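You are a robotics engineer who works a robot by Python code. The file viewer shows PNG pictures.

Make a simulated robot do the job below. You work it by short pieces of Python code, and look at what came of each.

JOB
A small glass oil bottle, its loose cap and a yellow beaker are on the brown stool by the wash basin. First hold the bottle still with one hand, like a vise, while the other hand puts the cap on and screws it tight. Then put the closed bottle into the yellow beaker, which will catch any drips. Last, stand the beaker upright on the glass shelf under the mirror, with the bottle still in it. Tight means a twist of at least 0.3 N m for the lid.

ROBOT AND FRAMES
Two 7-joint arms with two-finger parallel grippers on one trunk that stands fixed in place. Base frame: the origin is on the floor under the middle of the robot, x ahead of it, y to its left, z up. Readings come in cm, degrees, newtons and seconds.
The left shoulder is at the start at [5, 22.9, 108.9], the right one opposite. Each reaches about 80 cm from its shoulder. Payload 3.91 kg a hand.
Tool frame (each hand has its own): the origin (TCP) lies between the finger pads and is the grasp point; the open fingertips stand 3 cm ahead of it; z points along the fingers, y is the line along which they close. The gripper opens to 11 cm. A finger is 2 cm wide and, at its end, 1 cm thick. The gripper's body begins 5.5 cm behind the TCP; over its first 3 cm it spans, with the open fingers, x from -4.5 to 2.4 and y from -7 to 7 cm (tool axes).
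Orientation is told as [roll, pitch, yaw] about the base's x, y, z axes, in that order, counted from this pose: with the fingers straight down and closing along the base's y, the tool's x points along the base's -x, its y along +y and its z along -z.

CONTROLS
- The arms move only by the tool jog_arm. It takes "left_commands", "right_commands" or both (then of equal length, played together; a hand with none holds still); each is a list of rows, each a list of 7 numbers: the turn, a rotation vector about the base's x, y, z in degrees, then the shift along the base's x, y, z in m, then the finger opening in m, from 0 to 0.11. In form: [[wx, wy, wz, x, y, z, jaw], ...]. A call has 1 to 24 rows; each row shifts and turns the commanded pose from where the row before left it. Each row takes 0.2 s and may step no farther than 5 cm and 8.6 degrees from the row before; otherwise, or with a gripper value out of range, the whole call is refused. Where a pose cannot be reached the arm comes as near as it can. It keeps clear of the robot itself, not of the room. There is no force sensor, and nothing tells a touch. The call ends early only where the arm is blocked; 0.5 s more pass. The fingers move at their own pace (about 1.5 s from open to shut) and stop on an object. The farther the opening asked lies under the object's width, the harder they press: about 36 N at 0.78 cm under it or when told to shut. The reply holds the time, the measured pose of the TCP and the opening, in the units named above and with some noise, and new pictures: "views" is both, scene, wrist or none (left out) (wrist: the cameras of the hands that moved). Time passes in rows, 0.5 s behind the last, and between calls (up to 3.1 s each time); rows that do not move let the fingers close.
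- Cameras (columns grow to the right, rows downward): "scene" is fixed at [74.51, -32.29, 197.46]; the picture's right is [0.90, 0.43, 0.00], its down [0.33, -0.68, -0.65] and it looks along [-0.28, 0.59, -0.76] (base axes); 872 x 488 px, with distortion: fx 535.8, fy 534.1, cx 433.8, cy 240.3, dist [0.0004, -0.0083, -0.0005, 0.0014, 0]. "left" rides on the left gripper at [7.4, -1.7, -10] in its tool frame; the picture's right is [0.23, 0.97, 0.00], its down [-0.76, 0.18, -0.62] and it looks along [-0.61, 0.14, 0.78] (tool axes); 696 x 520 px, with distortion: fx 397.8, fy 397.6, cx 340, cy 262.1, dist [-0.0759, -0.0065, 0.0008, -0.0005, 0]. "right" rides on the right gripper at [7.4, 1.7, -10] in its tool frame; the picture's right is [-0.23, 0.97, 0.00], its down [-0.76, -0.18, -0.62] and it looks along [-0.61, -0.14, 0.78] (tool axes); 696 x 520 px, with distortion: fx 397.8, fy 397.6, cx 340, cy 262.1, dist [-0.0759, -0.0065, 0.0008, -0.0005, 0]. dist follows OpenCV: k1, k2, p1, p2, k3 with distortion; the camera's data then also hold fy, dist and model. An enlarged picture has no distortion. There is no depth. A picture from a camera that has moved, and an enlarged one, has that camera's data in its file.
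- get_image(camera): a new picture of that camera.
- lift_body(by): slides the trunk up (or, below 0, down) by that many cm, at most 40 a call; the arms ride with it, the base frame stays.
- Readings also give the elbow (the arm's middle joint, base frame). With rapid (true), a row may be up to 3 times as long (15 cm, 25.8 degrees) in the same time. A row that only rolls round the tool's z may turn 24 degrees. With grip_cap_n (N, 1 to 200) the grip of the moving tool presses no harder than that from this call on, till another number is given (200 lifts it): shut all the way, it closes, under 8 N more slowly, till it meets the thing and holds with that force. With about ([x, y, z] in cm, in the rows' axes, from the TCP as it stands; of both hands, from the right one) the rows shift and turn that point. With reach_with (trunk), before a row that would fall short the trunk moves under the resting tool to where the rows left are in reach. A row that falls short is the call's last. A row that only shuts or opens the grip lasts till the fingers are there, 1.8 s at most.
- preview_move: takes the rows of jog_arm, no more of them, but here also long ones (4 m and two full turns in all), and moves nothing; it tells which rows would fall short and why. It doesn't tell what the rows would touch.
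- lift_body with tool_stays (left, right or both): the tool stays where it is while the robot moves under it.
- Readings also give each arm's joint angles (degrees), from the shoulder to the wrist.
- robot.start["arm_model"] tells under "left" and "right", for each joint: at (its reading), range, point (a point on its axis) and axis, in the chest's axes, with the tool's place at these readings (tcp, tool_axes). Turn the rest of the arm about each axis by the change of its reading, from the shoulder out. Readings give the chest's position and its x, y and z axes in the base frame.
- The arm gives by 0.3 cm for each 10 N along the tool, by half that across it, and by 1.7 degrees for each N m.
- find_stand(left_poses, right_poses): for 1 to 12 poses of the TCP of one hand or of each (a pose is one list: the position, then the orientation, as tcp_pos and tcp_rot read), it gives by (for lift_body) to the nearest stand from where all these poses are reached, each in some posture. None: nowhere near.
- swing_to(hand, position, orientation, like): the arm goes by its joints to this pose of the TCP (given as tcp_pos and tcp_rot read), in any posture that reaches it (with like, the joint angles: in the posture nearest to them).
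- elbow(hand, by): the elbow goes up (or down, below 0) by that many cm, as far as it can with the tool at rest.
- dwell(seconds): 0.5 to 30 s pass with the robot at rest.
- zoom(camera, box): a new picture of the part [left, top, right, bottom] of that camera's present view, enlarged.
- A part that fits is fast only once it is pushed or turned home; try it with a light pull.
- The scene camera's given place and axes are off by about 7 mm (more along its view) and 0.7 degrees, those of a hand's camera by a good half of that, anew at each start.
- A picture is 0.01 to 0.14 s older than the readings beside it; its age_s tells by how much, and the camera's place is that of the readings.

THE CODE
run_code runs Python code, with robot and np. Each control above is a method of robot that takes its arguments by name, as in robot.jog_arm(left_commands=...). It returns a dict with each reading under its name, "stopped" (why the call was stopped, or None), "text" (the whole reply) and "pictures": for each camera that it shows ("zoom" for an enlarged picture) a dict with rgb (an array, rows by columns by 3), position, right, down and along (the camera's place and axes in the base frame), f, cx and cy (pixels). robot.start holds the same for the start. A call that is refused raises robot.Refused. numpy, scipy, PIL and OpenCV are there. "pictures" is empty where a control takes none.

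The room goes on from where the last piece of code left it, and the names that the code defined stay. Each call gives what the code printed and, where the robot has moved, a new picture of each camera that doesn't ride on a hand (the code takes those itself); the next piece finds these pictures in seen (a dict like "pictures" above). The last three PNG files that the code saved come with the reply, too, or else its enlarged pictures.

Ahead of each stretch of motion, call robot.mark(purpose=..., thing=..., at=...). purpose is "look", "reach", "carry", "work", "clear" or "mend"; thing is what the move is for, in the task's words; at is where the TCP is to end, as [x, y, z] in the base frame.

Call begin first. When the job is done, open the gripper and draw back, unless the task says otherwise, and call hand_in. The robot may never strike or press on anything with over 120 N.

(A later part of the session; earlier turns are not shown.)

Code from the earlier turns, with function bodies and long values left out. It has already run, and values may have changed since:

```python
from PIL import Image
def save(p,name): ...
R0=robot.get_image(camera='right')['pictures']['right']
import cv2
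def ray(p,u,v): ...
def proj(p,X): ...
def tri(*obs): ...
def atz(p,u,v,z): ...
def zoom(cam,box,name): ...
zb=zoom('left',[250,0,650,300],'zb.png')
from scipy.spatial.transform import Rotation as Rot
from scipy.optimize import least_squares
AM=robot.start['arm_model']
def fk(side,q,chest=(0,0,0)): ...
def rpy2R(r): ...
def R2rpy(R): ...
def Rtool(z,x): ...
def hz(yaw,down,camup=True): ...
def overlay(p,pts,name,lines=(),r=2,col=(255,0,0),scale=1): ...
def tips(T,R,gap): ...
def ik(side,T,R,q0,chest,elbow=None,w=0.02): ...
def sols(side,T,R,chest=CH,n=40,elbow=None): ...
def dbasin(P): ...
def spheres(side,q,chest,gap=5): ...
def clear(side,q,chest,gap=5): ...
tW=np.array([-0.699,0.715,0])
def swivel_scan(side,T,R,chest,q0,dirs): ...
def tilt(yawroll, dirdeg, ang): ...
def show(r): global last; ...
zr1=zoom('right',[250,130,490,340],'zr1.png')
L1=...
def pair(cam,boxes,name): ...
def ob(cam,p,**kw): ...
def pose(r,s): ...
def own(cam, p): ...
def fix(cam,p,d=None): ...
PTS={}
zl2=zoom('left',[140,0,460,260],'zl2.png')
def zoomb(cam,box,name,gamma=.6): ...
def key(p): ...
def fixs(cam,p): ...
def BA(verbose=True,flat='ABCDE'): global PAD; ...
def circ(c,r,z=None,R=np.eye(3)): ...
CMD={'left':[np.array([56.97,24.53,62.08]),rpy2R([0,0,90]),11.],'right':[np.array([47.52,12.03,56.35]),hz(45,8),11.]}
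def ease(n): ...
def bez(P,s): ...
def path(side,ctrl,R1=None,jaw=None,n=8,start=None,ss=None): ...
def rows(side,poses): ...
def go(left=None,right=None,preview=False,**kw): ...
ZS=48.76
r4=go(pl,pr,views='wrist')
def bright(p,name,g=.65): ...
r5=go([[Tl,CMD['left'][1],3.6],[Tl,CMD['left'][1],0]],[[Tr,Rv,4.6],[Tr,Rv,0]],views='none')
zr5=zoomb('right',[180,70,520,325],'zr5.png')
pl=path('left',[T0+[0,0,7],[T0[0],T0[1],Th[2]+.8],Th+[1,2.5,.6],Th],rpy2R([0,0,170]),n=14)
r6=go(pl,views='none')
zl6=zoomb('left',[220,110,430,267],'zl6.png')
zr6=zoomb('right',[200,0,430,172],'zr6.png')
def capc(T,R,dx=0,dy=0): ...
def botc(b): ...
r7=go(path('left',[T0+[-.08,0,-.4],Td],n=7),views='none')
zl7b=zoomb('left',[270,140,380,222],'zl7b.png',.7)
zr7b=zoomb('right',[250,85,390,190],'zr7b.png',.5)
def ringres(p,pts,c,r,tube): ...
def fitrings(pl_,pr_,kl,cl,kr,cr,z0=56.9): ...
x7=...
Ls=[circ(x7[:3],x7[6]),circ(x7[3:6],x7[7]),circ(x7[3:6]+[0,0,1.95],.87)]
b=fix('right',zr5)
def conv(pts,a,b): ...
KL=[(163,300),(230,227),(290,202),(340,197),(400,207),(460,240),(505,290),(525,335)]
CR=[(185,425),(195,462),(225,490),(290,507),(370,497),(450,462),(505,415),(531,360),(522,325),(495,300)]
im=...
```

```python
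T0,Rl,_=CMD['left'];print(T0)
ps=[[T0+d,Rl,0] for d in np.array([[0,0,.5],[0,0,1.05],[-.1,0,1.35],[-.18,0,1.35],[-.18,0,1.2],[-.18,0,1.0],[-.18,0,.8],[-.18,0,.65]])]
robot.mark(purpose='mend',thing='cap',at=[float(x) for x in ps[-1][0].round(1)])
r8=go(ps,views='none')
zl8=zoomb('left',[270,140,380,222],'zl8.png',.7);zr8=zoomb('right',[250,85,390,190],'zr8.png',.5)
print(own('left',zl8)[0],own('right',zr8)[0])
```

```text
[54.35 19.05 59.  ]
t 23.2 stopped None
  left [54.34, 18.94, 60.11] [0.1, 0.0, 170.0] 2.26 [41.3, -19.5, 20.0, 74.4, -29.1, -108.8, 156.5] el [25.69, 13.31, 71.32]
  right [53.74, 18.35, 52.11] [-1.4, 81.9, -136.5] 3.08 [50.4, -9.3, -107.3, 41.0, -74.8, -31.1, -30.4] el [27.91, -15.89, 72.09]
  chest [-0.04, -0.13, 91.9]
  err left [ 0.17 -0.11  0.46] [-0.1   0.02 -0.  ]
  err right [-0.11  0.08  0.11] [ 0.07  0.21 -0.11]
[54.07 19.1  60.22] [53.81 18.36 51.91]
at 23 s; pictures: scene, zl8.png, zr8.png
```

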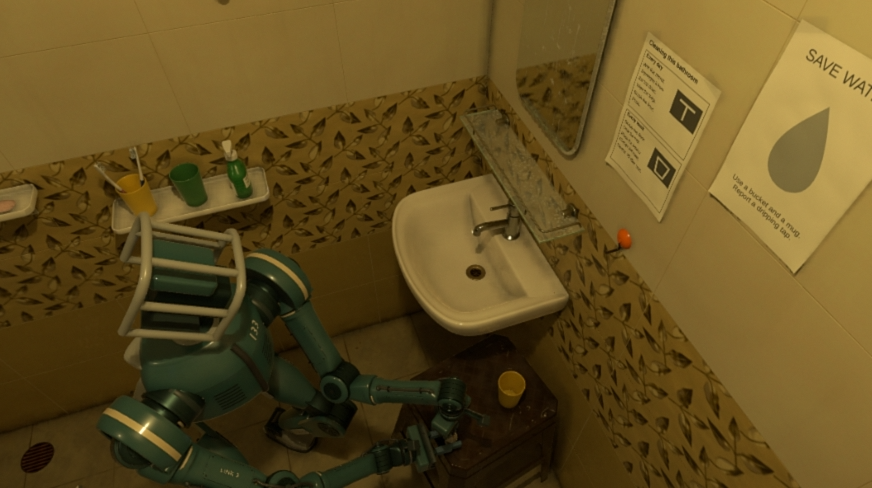

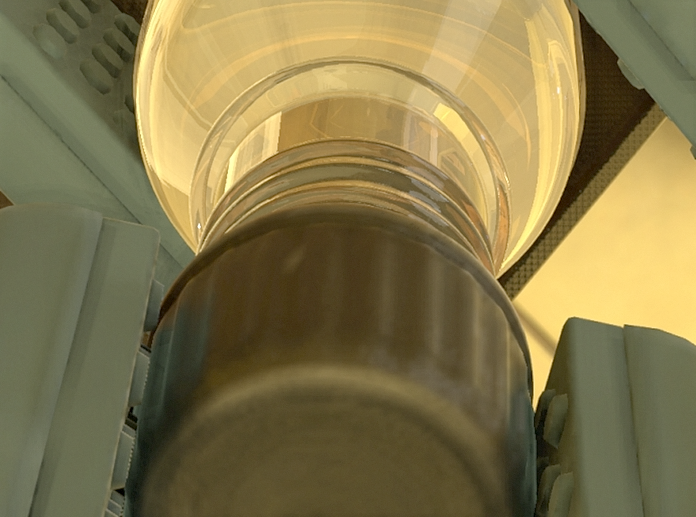

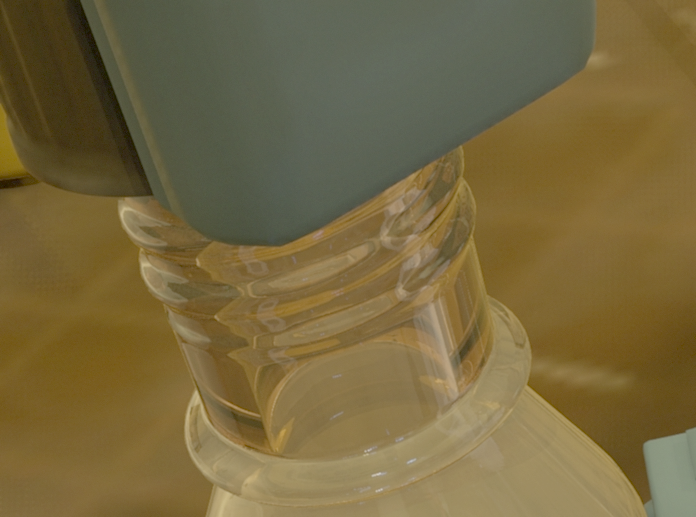

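```python
x8=fitrings(zl8,zr8,[(163,303),(230,233),(290,208),(340,203),(400,213),(460,246),(505,296),(525,340)],
 [(190,205),(200,158),(232,108),(282,73),(347,59),(412,71),(468,110),(500,160),(510,210)],
 [(10,140),(24,167),(50,186),(95,196),(145,196)],CR)
b=fix('right',zr8);b['position']=b['position']+x8[8:]
Ls=[circ(x8[:3],x8[6]),circ(x8[3:6],x8[7])]
overlay(fix('left',zl8),[],'o1.png',Ls);overlay(b,[],'o2.png',Ls)
for r in (r4,r5,r6,r7,r8):
    print(r['left_tcp_pos'],fk('left',r['left_joint angles'],r['chest position'])[0],fk('left',r['left_joint angles'],[0.05,0.05,91.95])[0],r['chest position'],r['chest axes'])
```

```text
cap [54.18 19.09 56.94] collar [54.33 19.08 54.9 ] r [1.16 1.05] shift [-0.09  0.17 -0.01] cap-collar [-0.15  0.01  2.04] +- [0.01 0.01 0.02] cost 3.1700409830430027
[-0.6 -0.5  0.3  0.6  0.7 -0.1 -0.5 -0.3  0.3  0.1  0.3 -0.1 -0.4  1.1  0.  -0.4 -0.3 -0.   0.3 -0.1 -0.   0.3 -0.3 -0.6 -0.   0.6  0.3 -0.3 -0.6  0.3  0.2
 -0.3 -0.5  0.9 -0.  -0.1]
[57.76, 27.04, 52.18] [57.92 27.04 52.07] [57.91 27.04 52.01] [0.06, 0.05, 92.01] [[1.0, 0.0, 0.0], [0.0, 1.0, 0.0], [0.0, 0.0, 1.0]]
[57.92, 27.3, 52.21] [57.83 27.27 52.03] [57.82 27.27 51.97] [0.06, 0.05, 92.01] [[1.0, 0.0, 0.0], [0.0, 1.0, 0.0], [0.0, 0.0, 1.0]]
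[54.42, 19.06, 60.92] [54.41 19.09 60.87] [54.44 19.1  60.93] [0.02, 0.04, 91.89] [[1.0, 0.0, 0.0], [0.0, 1.0, 0.0001], [0.0, -0.0001, 1.0]]
[54.47, 19.05, 60.02] [54.52 18.93 59.83] [54.62 19.04 59.99] [-0.05, -0.06, 91.79] [[1.0, 0.0, 0.0017], [0.0, 1.0, 0.0006], [-0.0017, -0.0006, 1.0]]
[54.34, 18.94, 60.11] [54.23 18.86 60.09] [54.32 19.04 60.14] [-0.04, -0.13, 91.9] [[1.0, 0.0, 0.0007], [0.0, 1.0, 0.0002], [-0.0007, -0.0002, 1.0]]
at 23 s; pictures: o1.png, o2.png
```

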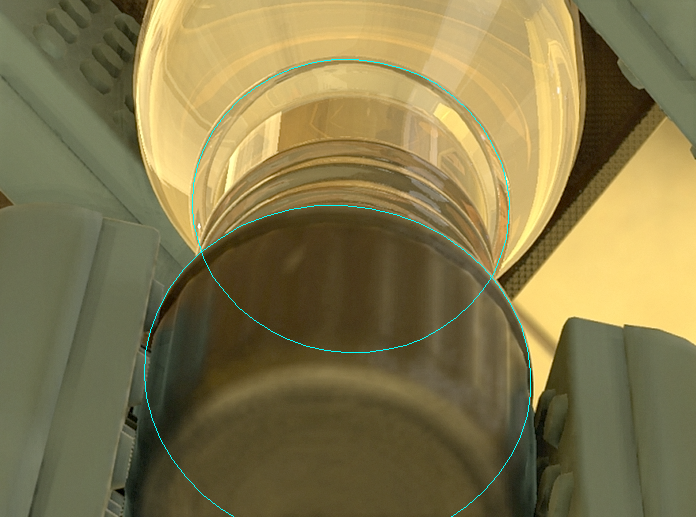

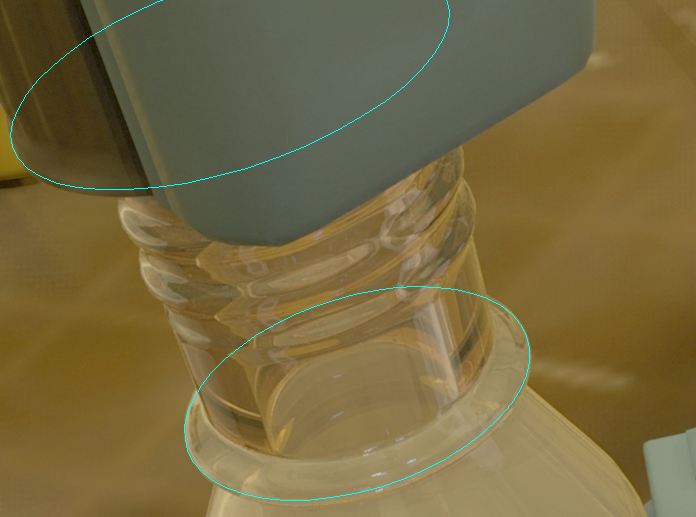

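```python
T0,Rl,_=CMD['left'];print(T0)
ps=[[T0+d,Rl,0] for d in np.array([[0,0,.4],[.08,0,.65],[.15,-.01,.65],[.15,-.01,.55],[.15,-.01,.45],[.15,-.01,.35],[.15,-.01,.25],[.15,-.01,.15],[.15,-.01,.08]])]
robot.mark(purpose='mend',thing='cap',at=[float(x) for x in ps[-1][0].round(1)])
r9=go(ps,views='none')
zl9=zoomb('left',[270,140,380,222],'zl9.png',.7);zr9=zoomb('right',[250,85,390,190],'zr9.png',.5)
print(own('left',zl9)[0],own('right',zr9)[0],r9['chest axes'])
```

```text
[54.17 19.05 59.65]
t 25.4 stopped None
  left [54.24, 19.0, 59.68] [0.2, -0.1, 170.0] 2.26 [41.4, -19.3, 20.3, 73.4, -29.0, -108.2, 156.6] el [25.95, 13.45, 71.0]
  right [53.72, 18.38, 52.11] [0.2, 82.1, -134.9] 3.08 [50.4, -9.3, -107.3, 41.2, -74.8, -31.3, -30.7] el [27.99, -15.87, 72.23]
  chest [0.01, -0.12, 91.88]
  err left [-0.08 -0.04 -0.05] [-0.18  0.13  0.  ]
  err right [-0.13  0.11  0.11] [ 0.05 -0.09 -0.1 ]
[54.26 19.13 59.82] [53.8  18.42 51.94] [[1.0, 0.0, 0.0], [0.0, 1.0, 0.0], [0.0, 0.0, 1.0]]
at 25 s; pictures: scene, zl9.png, zr9.png
```

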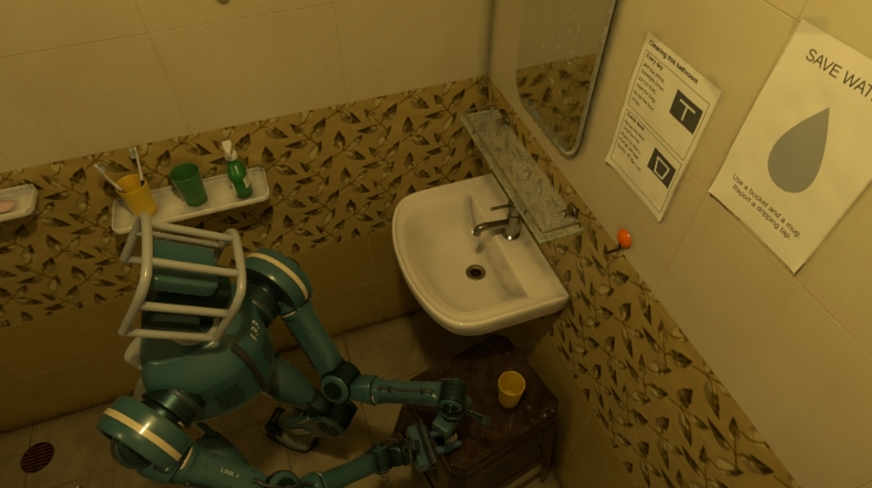

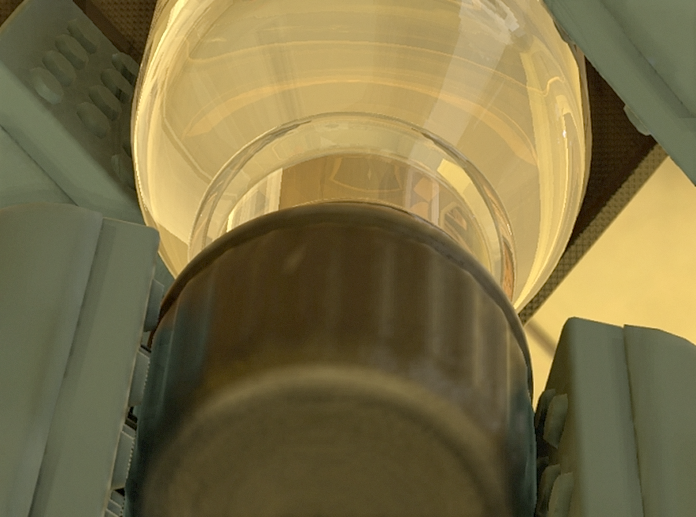

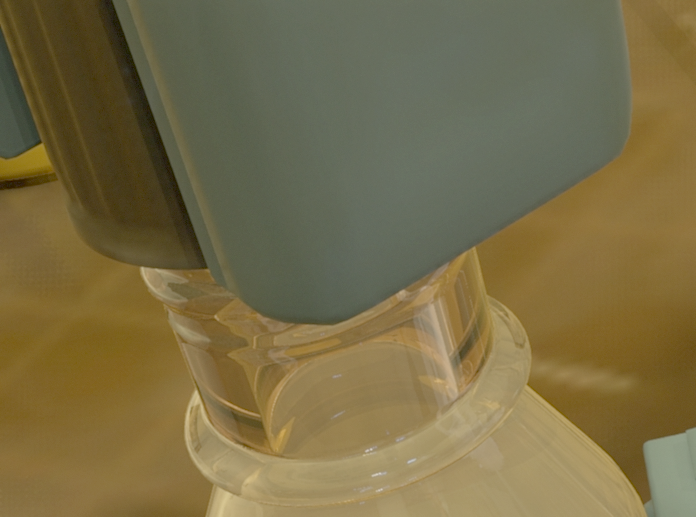

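```python
KL9=[(163,303),(230,233),(290,208),(340,203),(400,213),(460,246),(505,296),(525,340)]
x9=fitrings(zl9,zr9,KL9,[(190,258),(200,208),(232,160),(282,126),(347,112),(413,124),(469,162),(502,212),(514,265)],[(72,215),(85,242),(112,260),(155,268),(205,268)],CR,56.4)
T0,Rl,_=CMD['left']
ps=[[T0+[0,0,-d],Rl,0] for d in (.1,.25,.4,.55,.7,.82,.9)]
robot.mark(purpose='carry',thing='cap',at=[float(x) for x in ps[-1][0].round(1)])
r10=go(ps,views='none')
zl10=zoomb('left',[270,140,380,222],'zl10.png',.7);zr10=zoomb('right',[250,85,390,190],'zr10.png',.5)
print(own('left',zl10)[0],own('right',zr10)[0],r10['chest axes'])
```

```text
cap [54.34 19.11 56.49] collar [54.33 19.07 54.95] r [1.16 1.05] shift [-0.06  0.1   0.03] cap-collar [0.01 0.04 1.54] +- [0.01 0.01 0.02] cost 2.9369128391928245
[-0.2 -0.5  0.2  0.4  0.5 -0.2 -0.4  0.  -0.5  0.6  0.7 -0.3 -0.8  0.4  0.  -0.2 -0.1  0.2  0.2 -0.3 -0.4  0.5 -0.3 -0.4  0.2  0.7  0.3 -0.4 -0.7  0.3  0.3
 -0.  -0.3  0.5  0.1 -0.3]
t 27.0 stopped None
  left [54.39, 18.96, 59.14] [0.0, 0.0, 170.0] 2.26 [40.9, -19.3, 20.5, 72.9, -28.9, -107.0, 156.8] el [25.63, 13.29, 70.71]
  right [53.74, 18.34, 52.12] [-1.3, 82.0, -136.4] 3.08 [50.4, -9.3, -107.3, 41.2, -74.8, -31.1, -30.5] el [27.99, -15.87, 72.23]
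  chest [-0.01, -0.13, 91.89]
  err left [ 0.07 -0.08  0.31] [ 0.  0. -0.]
  err right [-0.11  0.07  0.12] [ 0.13  0.13 -0.11]
[54.25 19.13 59.  ] [53.73 18.41 51.94] [[1.0, 0.0, 0.0002], [0.0, 1.0, 0.0001], [-0.0002, -0.0001, 1.0]]
at 27 s; pictures: scene, zl10.png, zr10.png
```

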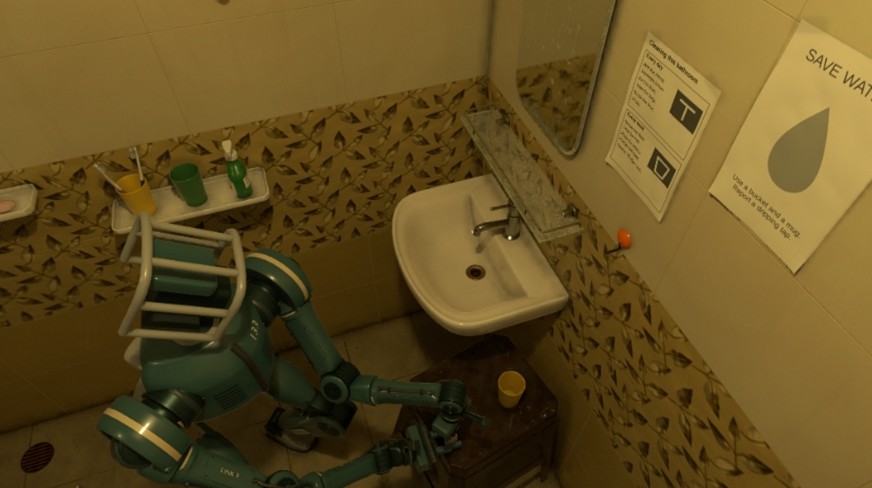

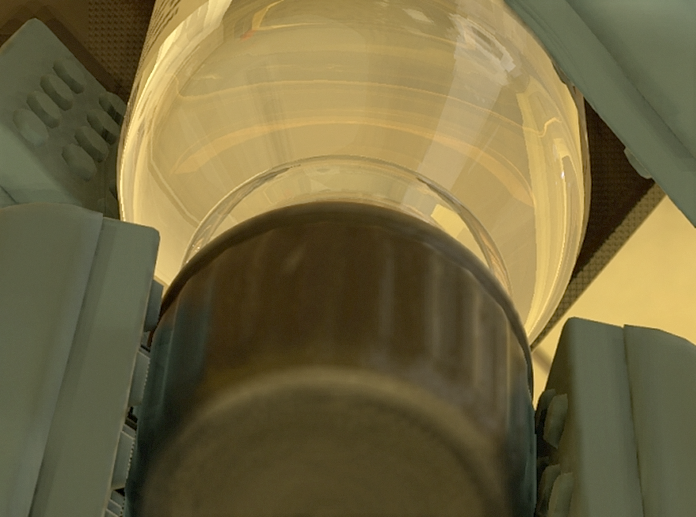

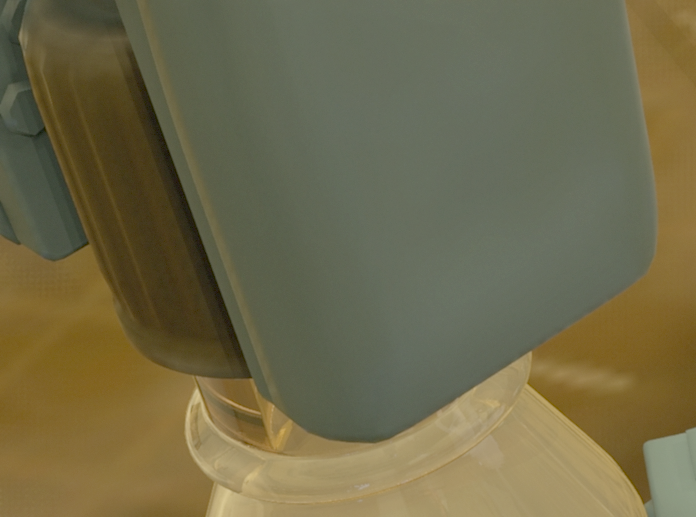

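```python
x10=fitrings(zl10,zr10,[(163,302),(230,232),(290,207),(340,202),(400,212),(460,245),(505,295),(525,339)],[(186,258),(215,210),(265,172),(340,155),(410,168),(465,205),(500,255)],[(122,322),(135,350),(162,368),(205,377),(248,378)],CR[:-3],55.7)
OFF=np.array([.1,0,0])
AX=CMD['left'][0]+CMD['left'][1]@OFF;print(AX)
def screw(y0,yaws,z0,pitch,extra=0,jaw=0):
    out=[]
    for i,y in enumerate(yaws):
        R=rpy2R([0,0,y]);T=AX-R@OFF;T[2]=z0-pitch*(y0-y)/360-extra*min(1,(i+1)/2);out.append([T,R,jaw])
    return out
steps=[5,10,15]+[17]*12+[13,8,4]
yaws=170-np.cumsum(steps);print(yaws)
ps=screw(170,yaws,CMD['left'][0][2],.3,.06)
go(ps,preview=True)
go(screw(170,np.arange(150,-151,-20),CMD['left'][0][2],.3,.06),preview=True)
```

```text
cap [54.36 19.11 55.68] collar [54.35 19.11 54.77] r [1.15 1.05] shift [-0.07  0.01 -0.05] cap-collar [0.02 0.01 0.91] +- [0.01 0.01 0.02] cost 1.8217297932755128
[ 0.1 -0.5  0.1  0.3  0.4 -0.2 -0.3  0.2 -0.7  0.7  0.7 -0.3 -0.6  0.1 -0.2  0.   0.   0.2 -0.2  0.   0.4 -0.4 -0.2  0.3  0.2 -0.2  0.1 -0.3  0.1 -0.3 -0.5]
[54.42 19.02 58.83]
[165 155 140 123 106  89  72  55  38  21   4 -13 -30 -47 -64 -77 -85 -89]
preview: every row is in reach
preview: every row is in reach
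at 27 s; pictures: scene
```

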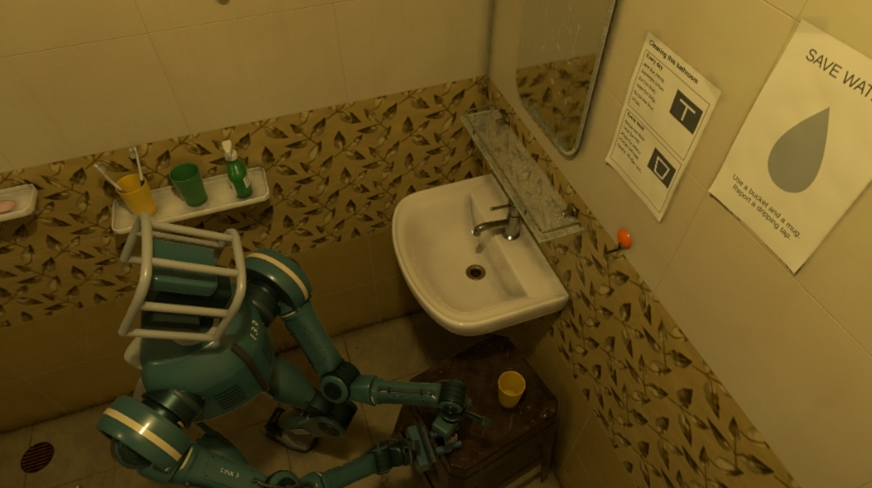

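```python
lab0=zoomb('right',[280,190,430,302],'lab0.png');cap0=zoomb('left',[265,165,380,260],'cap0.png')
robot.mark(purpose='work',thing='cap',at=[float(x) for x in ps[-1][0].round(1)])
try:
    r11=go(ps,views='none')
    zl11=zoomb('left',[270,140,380,222],'zl11.png',.7);zr11=zoomb('right',[250,85,390,190],'zr11.png',.5)
    lab1=zoomb('right',[280,190,430,302],'lab1.png');cap1=zoomb('left',[265,165,380,260],'cap1.png')
    print(own('left',zl11)[0],R2rpy(own('left',zl11)[1]),own('right',zr11)[0],r11['chest axes'])
    Image.fromarray(np.concatenate([np.concatenate([lab0['rgb'],lab1['rgb']],1),np.concatenate([cap0['rgb'],cap1['rgb']],1)],0)).save('o1.png')
    Image.fromarray(zl11['rgb']).save('o2.png');Image.fromarray(zr11['rgb']).save('o3.png')
except robot.Refused as ex: print(ex)
```

```text
t 31.1 stopped None
  left [54.55, 18.78, 58.67] [-0.2, 0.2, -88.6] 2.26 [45.2, 16.2, -33.6, 71.9, 34.9, -104.7, -63.1] el [27.42, 30.54, 71.86]
  right [53.71, 18.32, 52.11] [0.5, 82.1, -135.0] 3.06 [50.2, -9.1, -106.8, 41.7, -73.8, -31.4, -32.3] el [27.85, -16.18, 71.83]
  chest [0.02, -0.02, 91.81]
  err left [ 0.13 -0.14  0.12] [0.2 0.2 0.4]
  err right [-0.14  0.05  0.11] [ 0.02 -0.12 -0.5 ]
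[54.47 18.94 58.77] [ -0.19   0.21 -88.75] [53.8  18.38 51.9 ] [[1.0, 0.0, 0.0004], [0.0, 1.0, 0.0002], [-0.0004, -0.0002, 1.0]]
at 31 s; pictures: scene, o1.png, o2.png, o3.png
```

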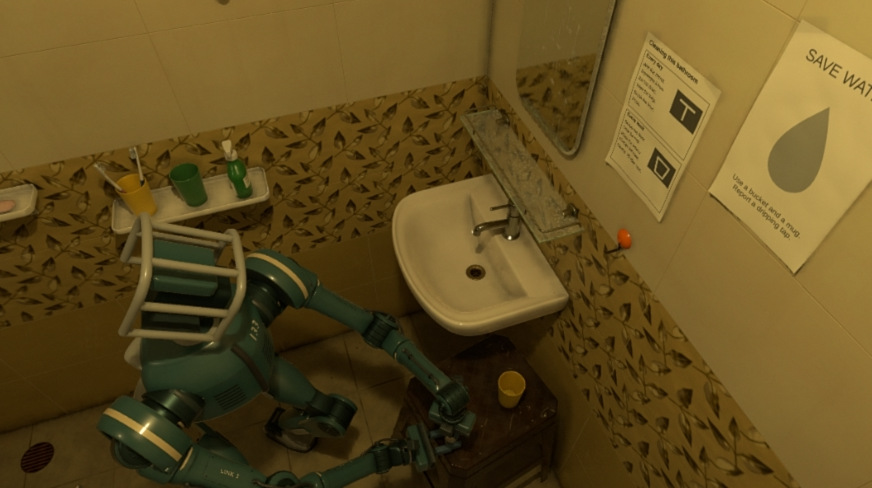

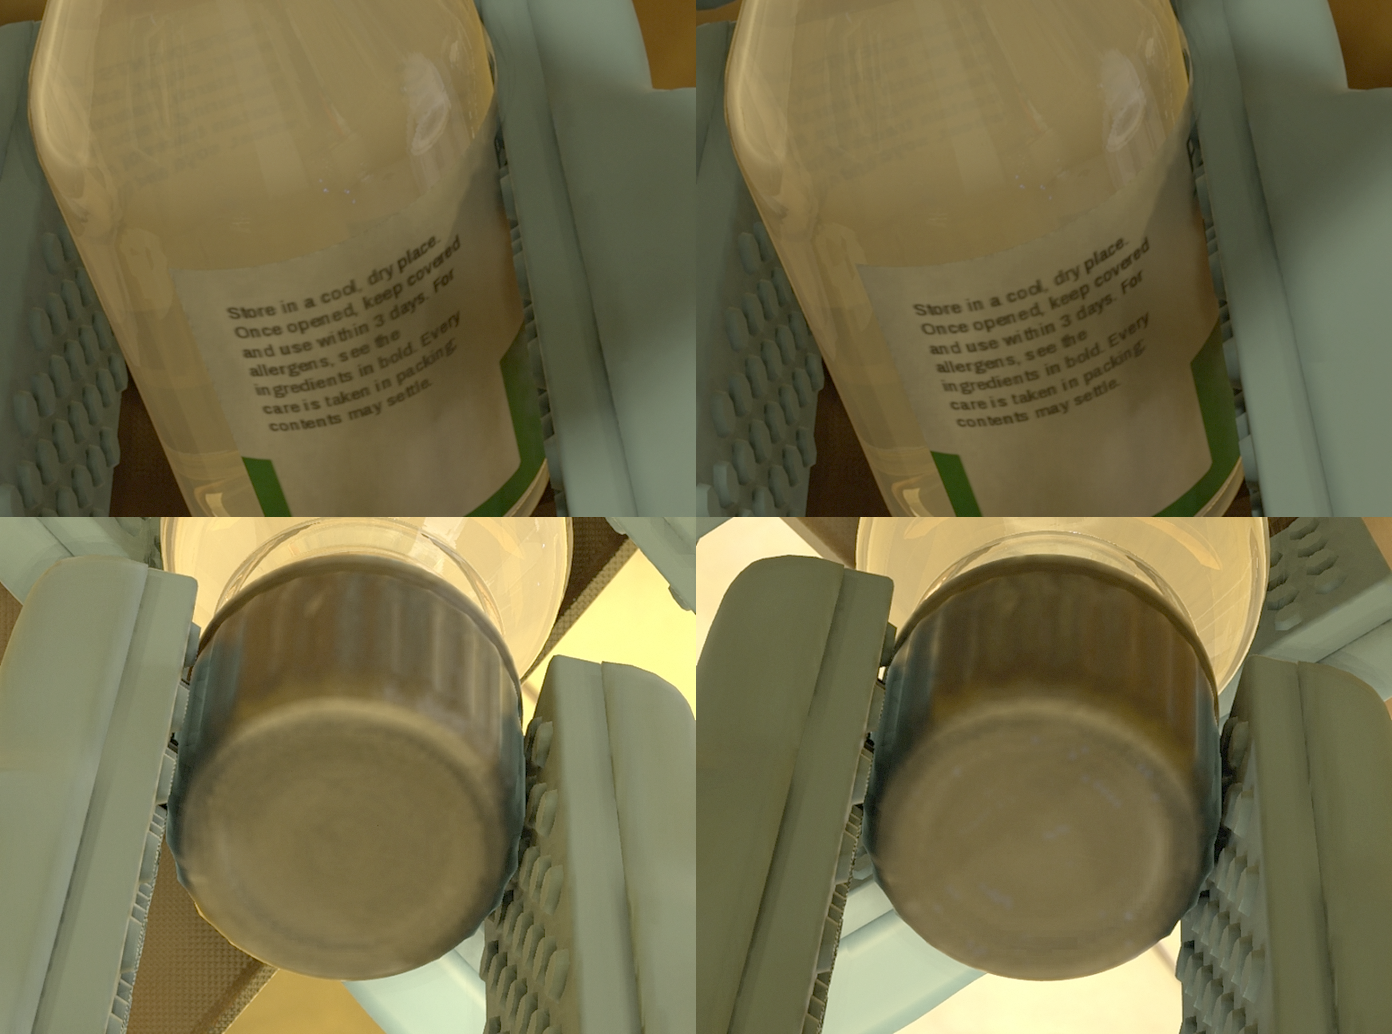

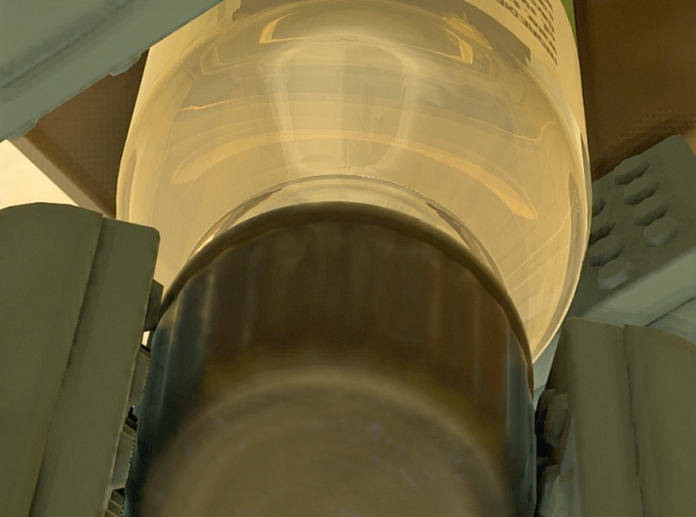

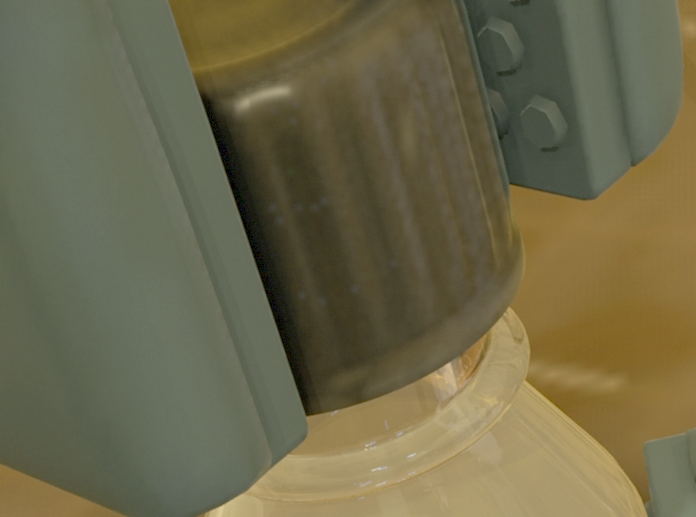

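```python
print(clear('left',r11['left_joint angles'],r11['chest position']))
def twist(r,tag):
    zl=zoomb('left',[265,165,380,260],'c_%s.png'%tag);zb_=zoomb('right',[280,190,430,302],'b_%s.png'%tag);zr_=zoomb('right',[250,85,390,190],'n_%s.png'%tag,.5)
    for s,p in(('left',zl),('right',zb_)):
        T,R=own(s,p);print('  cam',s,T,np.degrees(Rot.from_matrix(R@CMD[s][1].T).as_rotvec()))
    print('  chest',r['chest axes'][0],clear('left',r['left_joint angles'],r['chest position']))
    return zl,zb_,zr_
for nm,p in (('lab0',lab0),('lab1',lab1)): print(nm,np.degrees(Rot.from_matrix(own('right',p)[1]@CMD['right'][1].T).as_rotvec()))
ps=screw(-89,[-94,-99,-104],CMD['left'][0][2],.3)
robot.mark(purpose='work',thing='cap',at=[float(x) for x in ps[-1][0].round(1)])
r12=go(ps,views='none');cap2,lab2,zr12=twist(r12,'12')
def grid(a,b,c,d,name): Image.fromarray(np.concatenate([np.concatenate([a['rgb'],b['rgb']],1),np.concatenate([c['rgb'],d['rgb']],1)],0)).save(name)
grid(lab1,lab2,cap1,cap2,'o1.png')
```

```text
(np.float64(4.7), 'elbow')
lab0 [0.07 0.21 0.01]
lab1 [ 0.   -0.04 -0.64]
t 32.0 stopped None
  left [54.55, 18.81, 58.65] [0.0, 0.2, -103.1] 2.26 [46.0, 17.8, -36.4, 72.3, 37.7, -103.4, -75.9] el [27.91, 31.13, 72.01]
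  right [53.82, 18.23, 52.03] [0.4, 82.2, -135.5] 3.02 [50.0, -9.1, -106.6, 41.8, -73.6, -31.7, -32.6] el [27.79, -16.27, 72.09]
  chest [0.02, -0.02, 91.81]
  err left [ 0.16 -0.12  0.11] [ 0.19 -0.05  0.9 ]
  err right [-0.03 -0.04  0.03] [ 0.1  -0.18 -0.9 ]
  cam left [54.54 18.76 58.84] [ 0.1  -0.17  0.93]
  cam right [53.74 18.25 51.97] [ 0.23 -0.22 -0.84]
  chest [1.0, 0.0, 0.0004] (np.float64(4.1), 'elbow')
at 32 s; pictures: scene, b_12.png, n_12.png, o1.png
```

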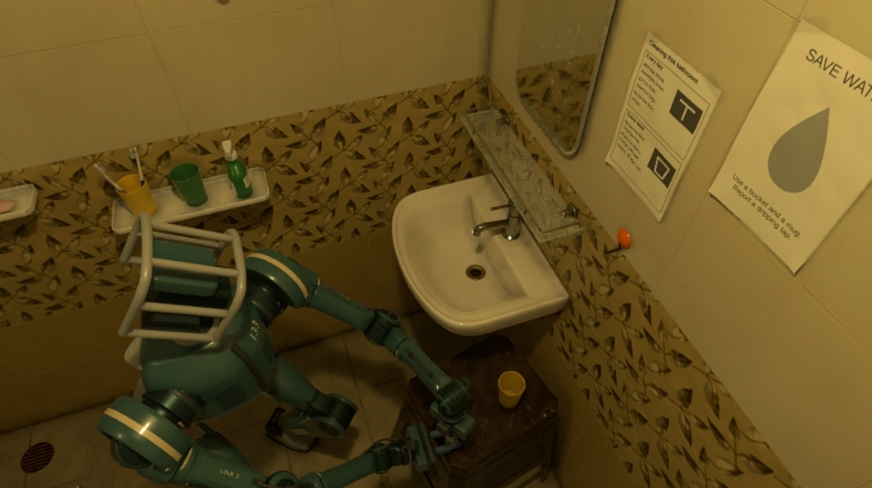

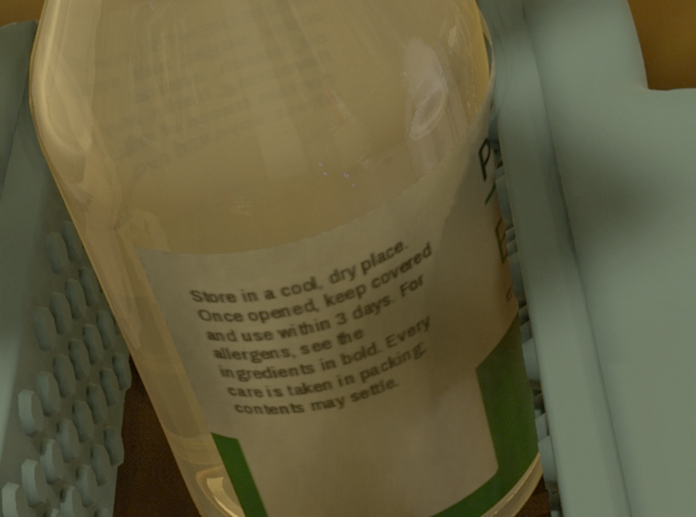

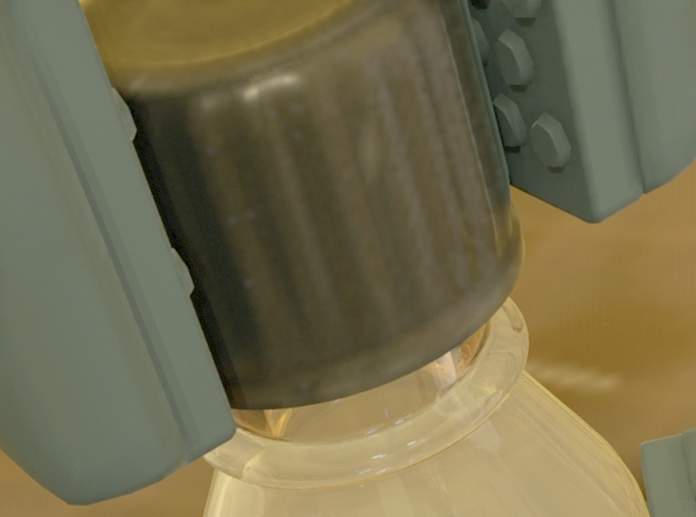

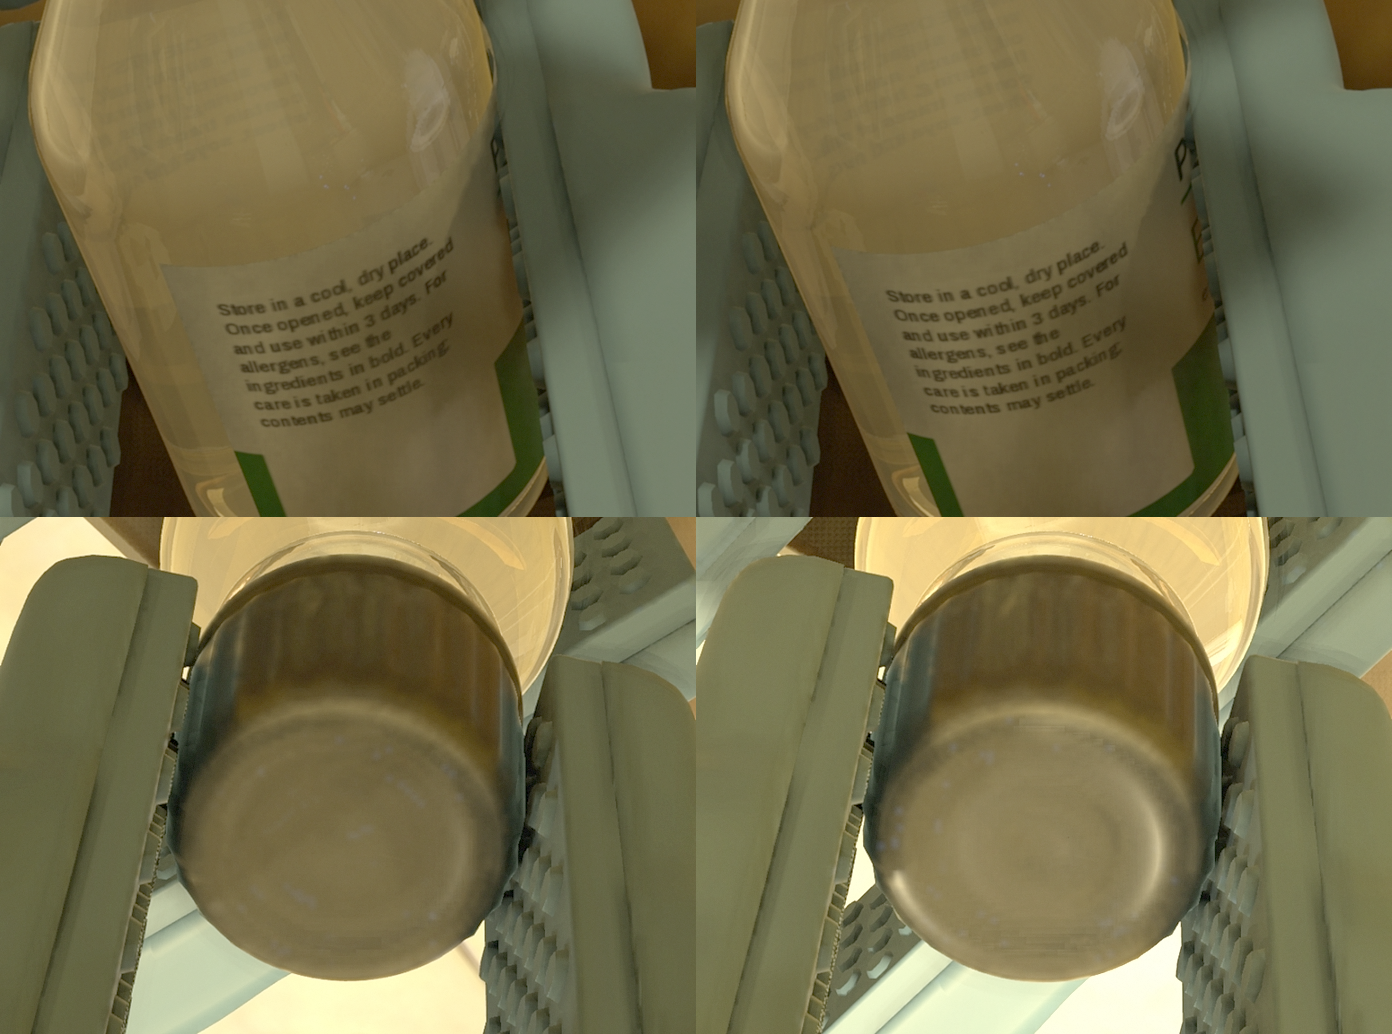

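```python
zl12=zoomb('left',[270,140,380,222],'zl12.png',.7)
for r in (r10,r11,r12):
    print([np.degrees(Rot.from_matrix(pose(r,s)[1]@fk(s,r[s+'_joint angles'])[1].T).as_rotvec()) for s in('left','right')])
x12=fitrings(zl12,zr12,[(163,302),(230,232),(290,207),(340,202),(400,212),(460,245),(505,295),(525,339)],[(200,243),(235,207),(285,182),(340,174),(400,184),(450,213),(480,247)],[(235,408),(290,406),(360,391),(430,362),(490,318),(520,275),(525,245)],[(215,480),(290,501),(370,490),(450,456),(503,410),(529,355),(522,322)],55.4)
b=fix('right',zr12);b['position']=b['position']+x12[8:]
overlay(b,[],'o2.png',[circ(x12[:3],x12[6]),circ(x12[3:6],x12[7]),circ(x12[:3]+[0,0,1.72],1.0)])
```

```text
[array([ 0.07,  0.04, -0.  ]), array([ 0.  , -0.06, -0.08])]
[array([-0.08, -0.03,  0.05]), array([ 0.09, -0.02,  0.08])]
[array([-0.01, -0.02, -0.02]), array([-0.06, -0.09, -0.04])]
cap [54.57 18.81 55.43] collar [54.55 18.8  54.76] r [1.16 1.05] shift [ 0.19 -0.01 -0.21] cap-collar [0.01 0.01 0.67] +- [0.01 0.01 0.02] cost 3.3541846574362233
[ 0.1 -0.3  0.3  0.4  0.5 -0.3 -0.5 -0.2 -0.5 -0.5 -0.2  0.3  0.5  0.4 -0.2 -0.5 -0.4 -0.2  0.1  0.5  0.2 -0.4  0.6  0.7  0.1 -0.2 -0.8  0.   0.4  1.  -0.
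 -1.1 -0.2]
at 32 s; pictures: zl12.png, o2.png
```

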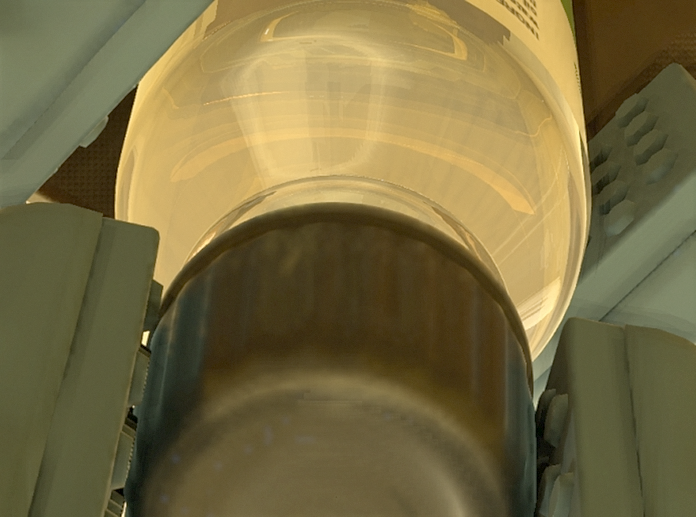

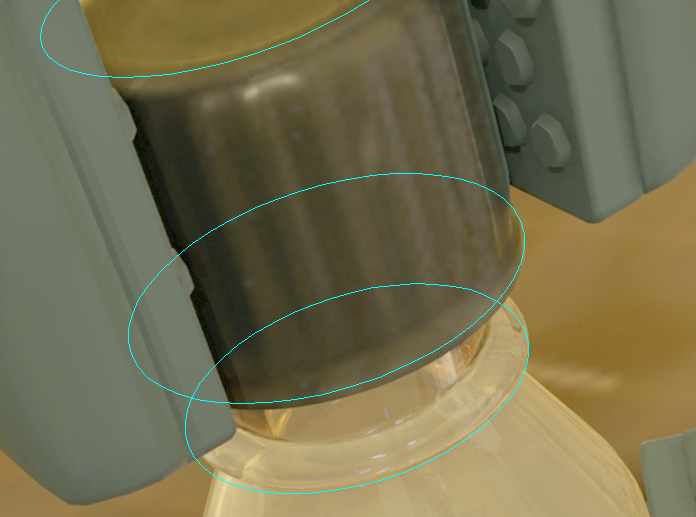

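```python
ps=screw(-104,[-107,-110],CMD['left'][0][2],0)
robot.mark(purpose='work',thing='cap',at=[float(x) for x in ps[-1][0].round(1)])
r13=go(ps,views='none');cap3,lab3,zr13=twist(r13,'13')
grid(lab2,lab3,zr12,zr13,'o1.png')
```

```text
t 32.7 stopped None
  left [54.55, 18.81, 58.65] [0.0, 0.1, -109.0] 2.26 [46.5, 18.3, -37.4, 72.3, 38.9, -102.9, -81.4] el [27.92, 31.32, 72.49]
  right [53.83, 18.24, 52.03] [0.5, 82.2, -135.5] 3.02 [50.0, -9.1, -106.5, 41.9, -73.4, -31.7, -32.9] el [27.79, -16.27, 72.09]
  chest [0.03, -0.02, 91.81]
  err left [ 0.17 -0.12  0.11] [ 0.09 -0.03  1.  ]
  err right [-0.02 -0.03  0.03] [ 0.09 -0.19 -1.  ]
  cam left [54.37 19.03 58.78] [ 0.08 -0.08  0.88]
  cam right [53.74 18.26 51.97] [ 0.19 -0.2  -0.92]
  chest [1.0, 0.0, 0.0003] (np.float64(3.8), 'elbow')
at 33 s; pictures: scene, b_13.png, n_13.png, o1.png
```

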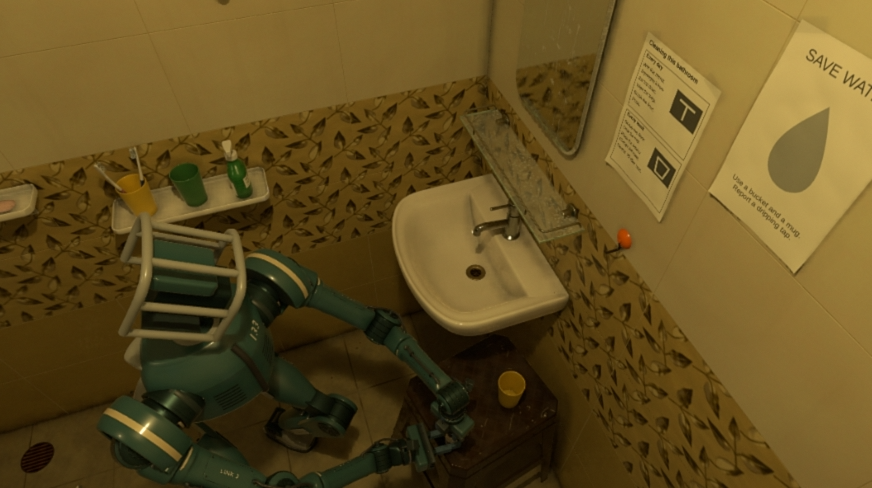

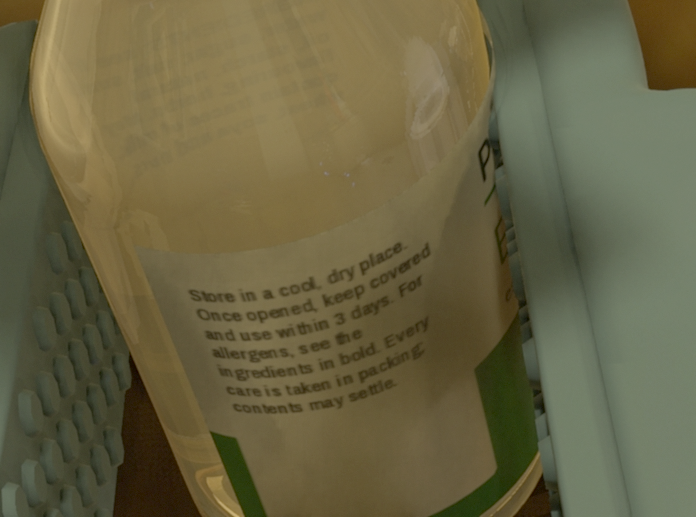

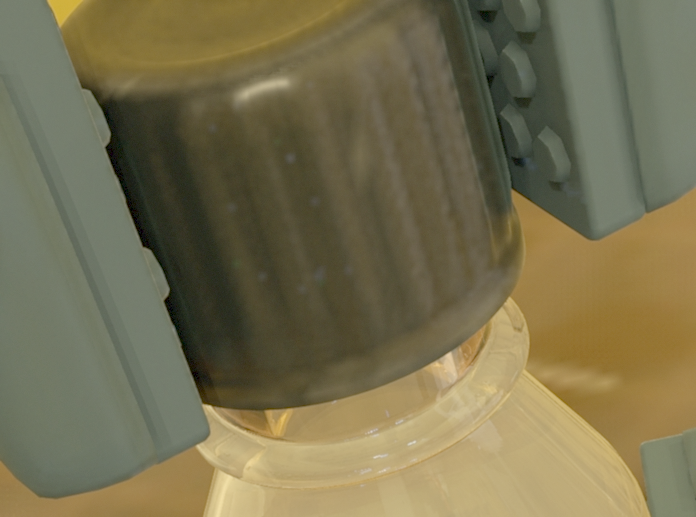

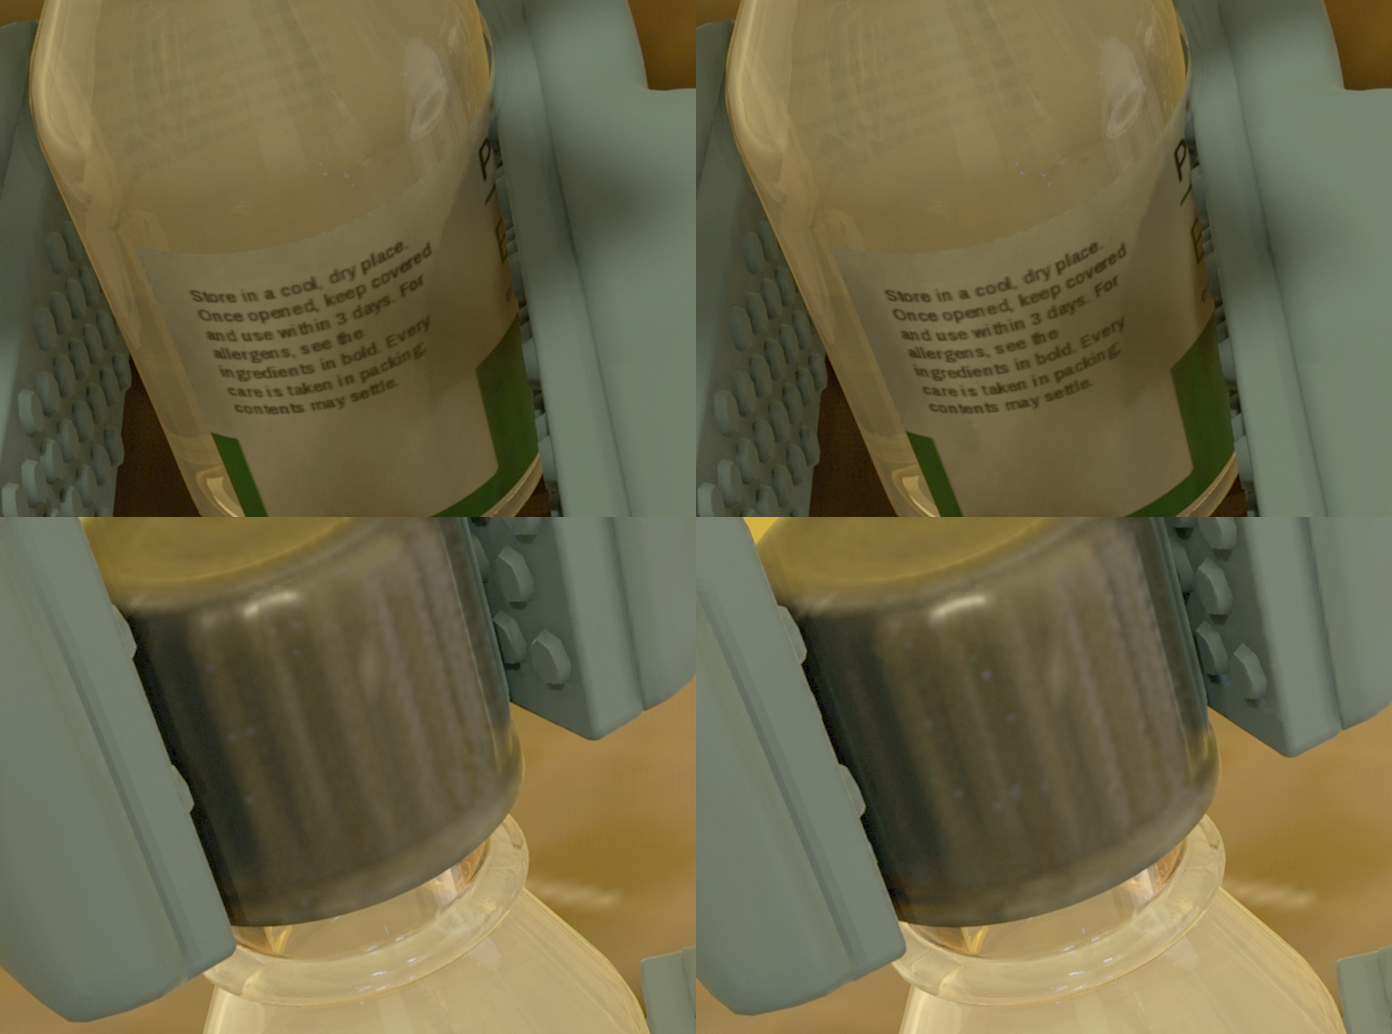

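```python
q=fixs('left',L1)
for z in (77,80):
    P=np.array([atz(q,u,v,z) for u,v in [(312,328),(335,319),(400,317),(470,316),(580,338),(620,375),(655,430),(682,505)]]);print('L1',z,P[:,:2].tolist(),P@tW)
q=fixs('left',zb)
P=np.array([atz(q,u,v,80) for u,v in [(187,510),(130,445),(70,375),(48,335),(41,300),(50,260),(80,212),(150,140),(250,66),(330,24),(400,0)]]);print('L0',P[:,:2].tolist(),P@tW)
q=fixs('right',R0)
P=np.array([atz(q,u,v,79) for u,v in [(597,0),(587,45),(592,80),(620,122),(660,162),(695,190)]]);print('R0',P[:,:2].tolist(),P@tW)
rim=PTS['rim'];print('rim t',rim@tW)
Ls=[circ(rim,3.85),circ(rim,2.9,ZS+.4)]
overlay(fixs('right',zr1),[],'o1.png',Ls);overlay(fixs('left',zl2),[],'o2.png',Ls)
def sim(side,q,poses,chest,W=np.ones(7)):
    q=np.array(q,float);rng=np.array(AM[side]['range']);out=[]
    for T,R,j in poses:
        for it in range(12):
            t,r,pts,axs=fk(side,q,chest)
            e=np.concatenate([(T-t)/100,Rot.from_matrix(R@r.T).as_rotvec()])
            if np.linalg.norm(e)<1e-5:break
            J=np.concatenate([np.cross(axs,(t-pts)/100),axs],1).T;free=W.copy()
            for k in range(3):
                Jw=J*free;dq=np.degrees(free*(Jw.T@np.linalg.solve(Jw@Jw.T+1e-5*np.eye(6),e)))
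                bad=((q+dq<rng[:,0])|(q+dq>rng[:,1]))&(free>0)
                if not bad.any():break
                free[bad]=0
            q=np.clip(q+dq*min(1,4/np.abs(dq).max()),rng[:,0],rng[:,1])
        t,r,pts,axs=fk(side,q,chest);out.append((q.copy(),pts[3],np.linalg.norm(T-t)))
    return out
C=np.array([.03,0,91.9])
o=sim('left',r10['left_joint angles'],screw(170,list(yaws)+[-99,-110],58.83,.3),C);print(o[-3][:2],o[-1][:2]);print(r11['left_joint angles'],r13['left_joint angles'])
o=sim('left',r5['left_joint angles'],pl,C);print(o[-1][:2],r6['left_joint angles'])
```

```text
L1 77 [[74.74, 61.73], [71.07, 56.13], [62.25, 47.2], [55.57, 40.64], [47.18, 35.24], [43.34, 35.66], [38.91, 37.49], [33.29, 41.13]] [-8.11 -9.54 -9.76 -9.79 -7.78 -4.8  -0.39  6.14]
L1 80 [[72.08, 57.41], [68.77, 52.34], [60.79, 44.27], [54.75, 38.34], [47.17, 33.46], [43.7, 33.83], [39.69, 35.49], [34.61, 38.78]] [ -9.34 -10.65 -10.84 -10.86  -9.05  -6.36  -2.37   3.54]
L0 [[72.22, 57.06], [63.46, 47.58], [55.46, 39.12], [51.15, 36.14], [47.4, 34.96], [43.06, 35.33], [37.9, 37.48], [30.52, 42.46], [23.37, 49.17], [19.3, 54.38], [16.67, 59.02]] [ -9.68 -10.34 -10.8   -9.91  -8.14  -4.84   0.31   9.03  18.82  25.39  30.55]
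R0 [[38.55, 35.66], [44.28, 34.65], [49.42, 35.87], [56.91, 41.24], [65.52, 49.76], [72.69, 58.27]] [ -1.45  -6.18  -8.9  -10.29 -10.22  -9.15]
rim t -17.80974148714877
(array([  44.59,   16.25,  -33.05,   72.46,   34.62, -104.56,  -63.62]), array([27.33, 30.52, 71.67])) (array([  46.04,   18.35,  -37.04,   72.56,   38.61, -103.02,  -82.43]), array([27.59, 31.52, 72.37]))
[45.2, 16.2, -33.6, 71.9, 34.9, -104.7, -63.1] [46.5, 18.3, -37.4, 72.3, 38.9, -102.9, -81.4]
(array([  43.9 ,  -22.99,   25.63,   74.65,  -35.61, -108.06,  152.84]), array([26.35, 11.59, 72.35])) [42.2, -19.2, 19.7, 74.3, -29.0, -110.1, 156.7]
at 33 s; pictures: o1.png, o2.png
```

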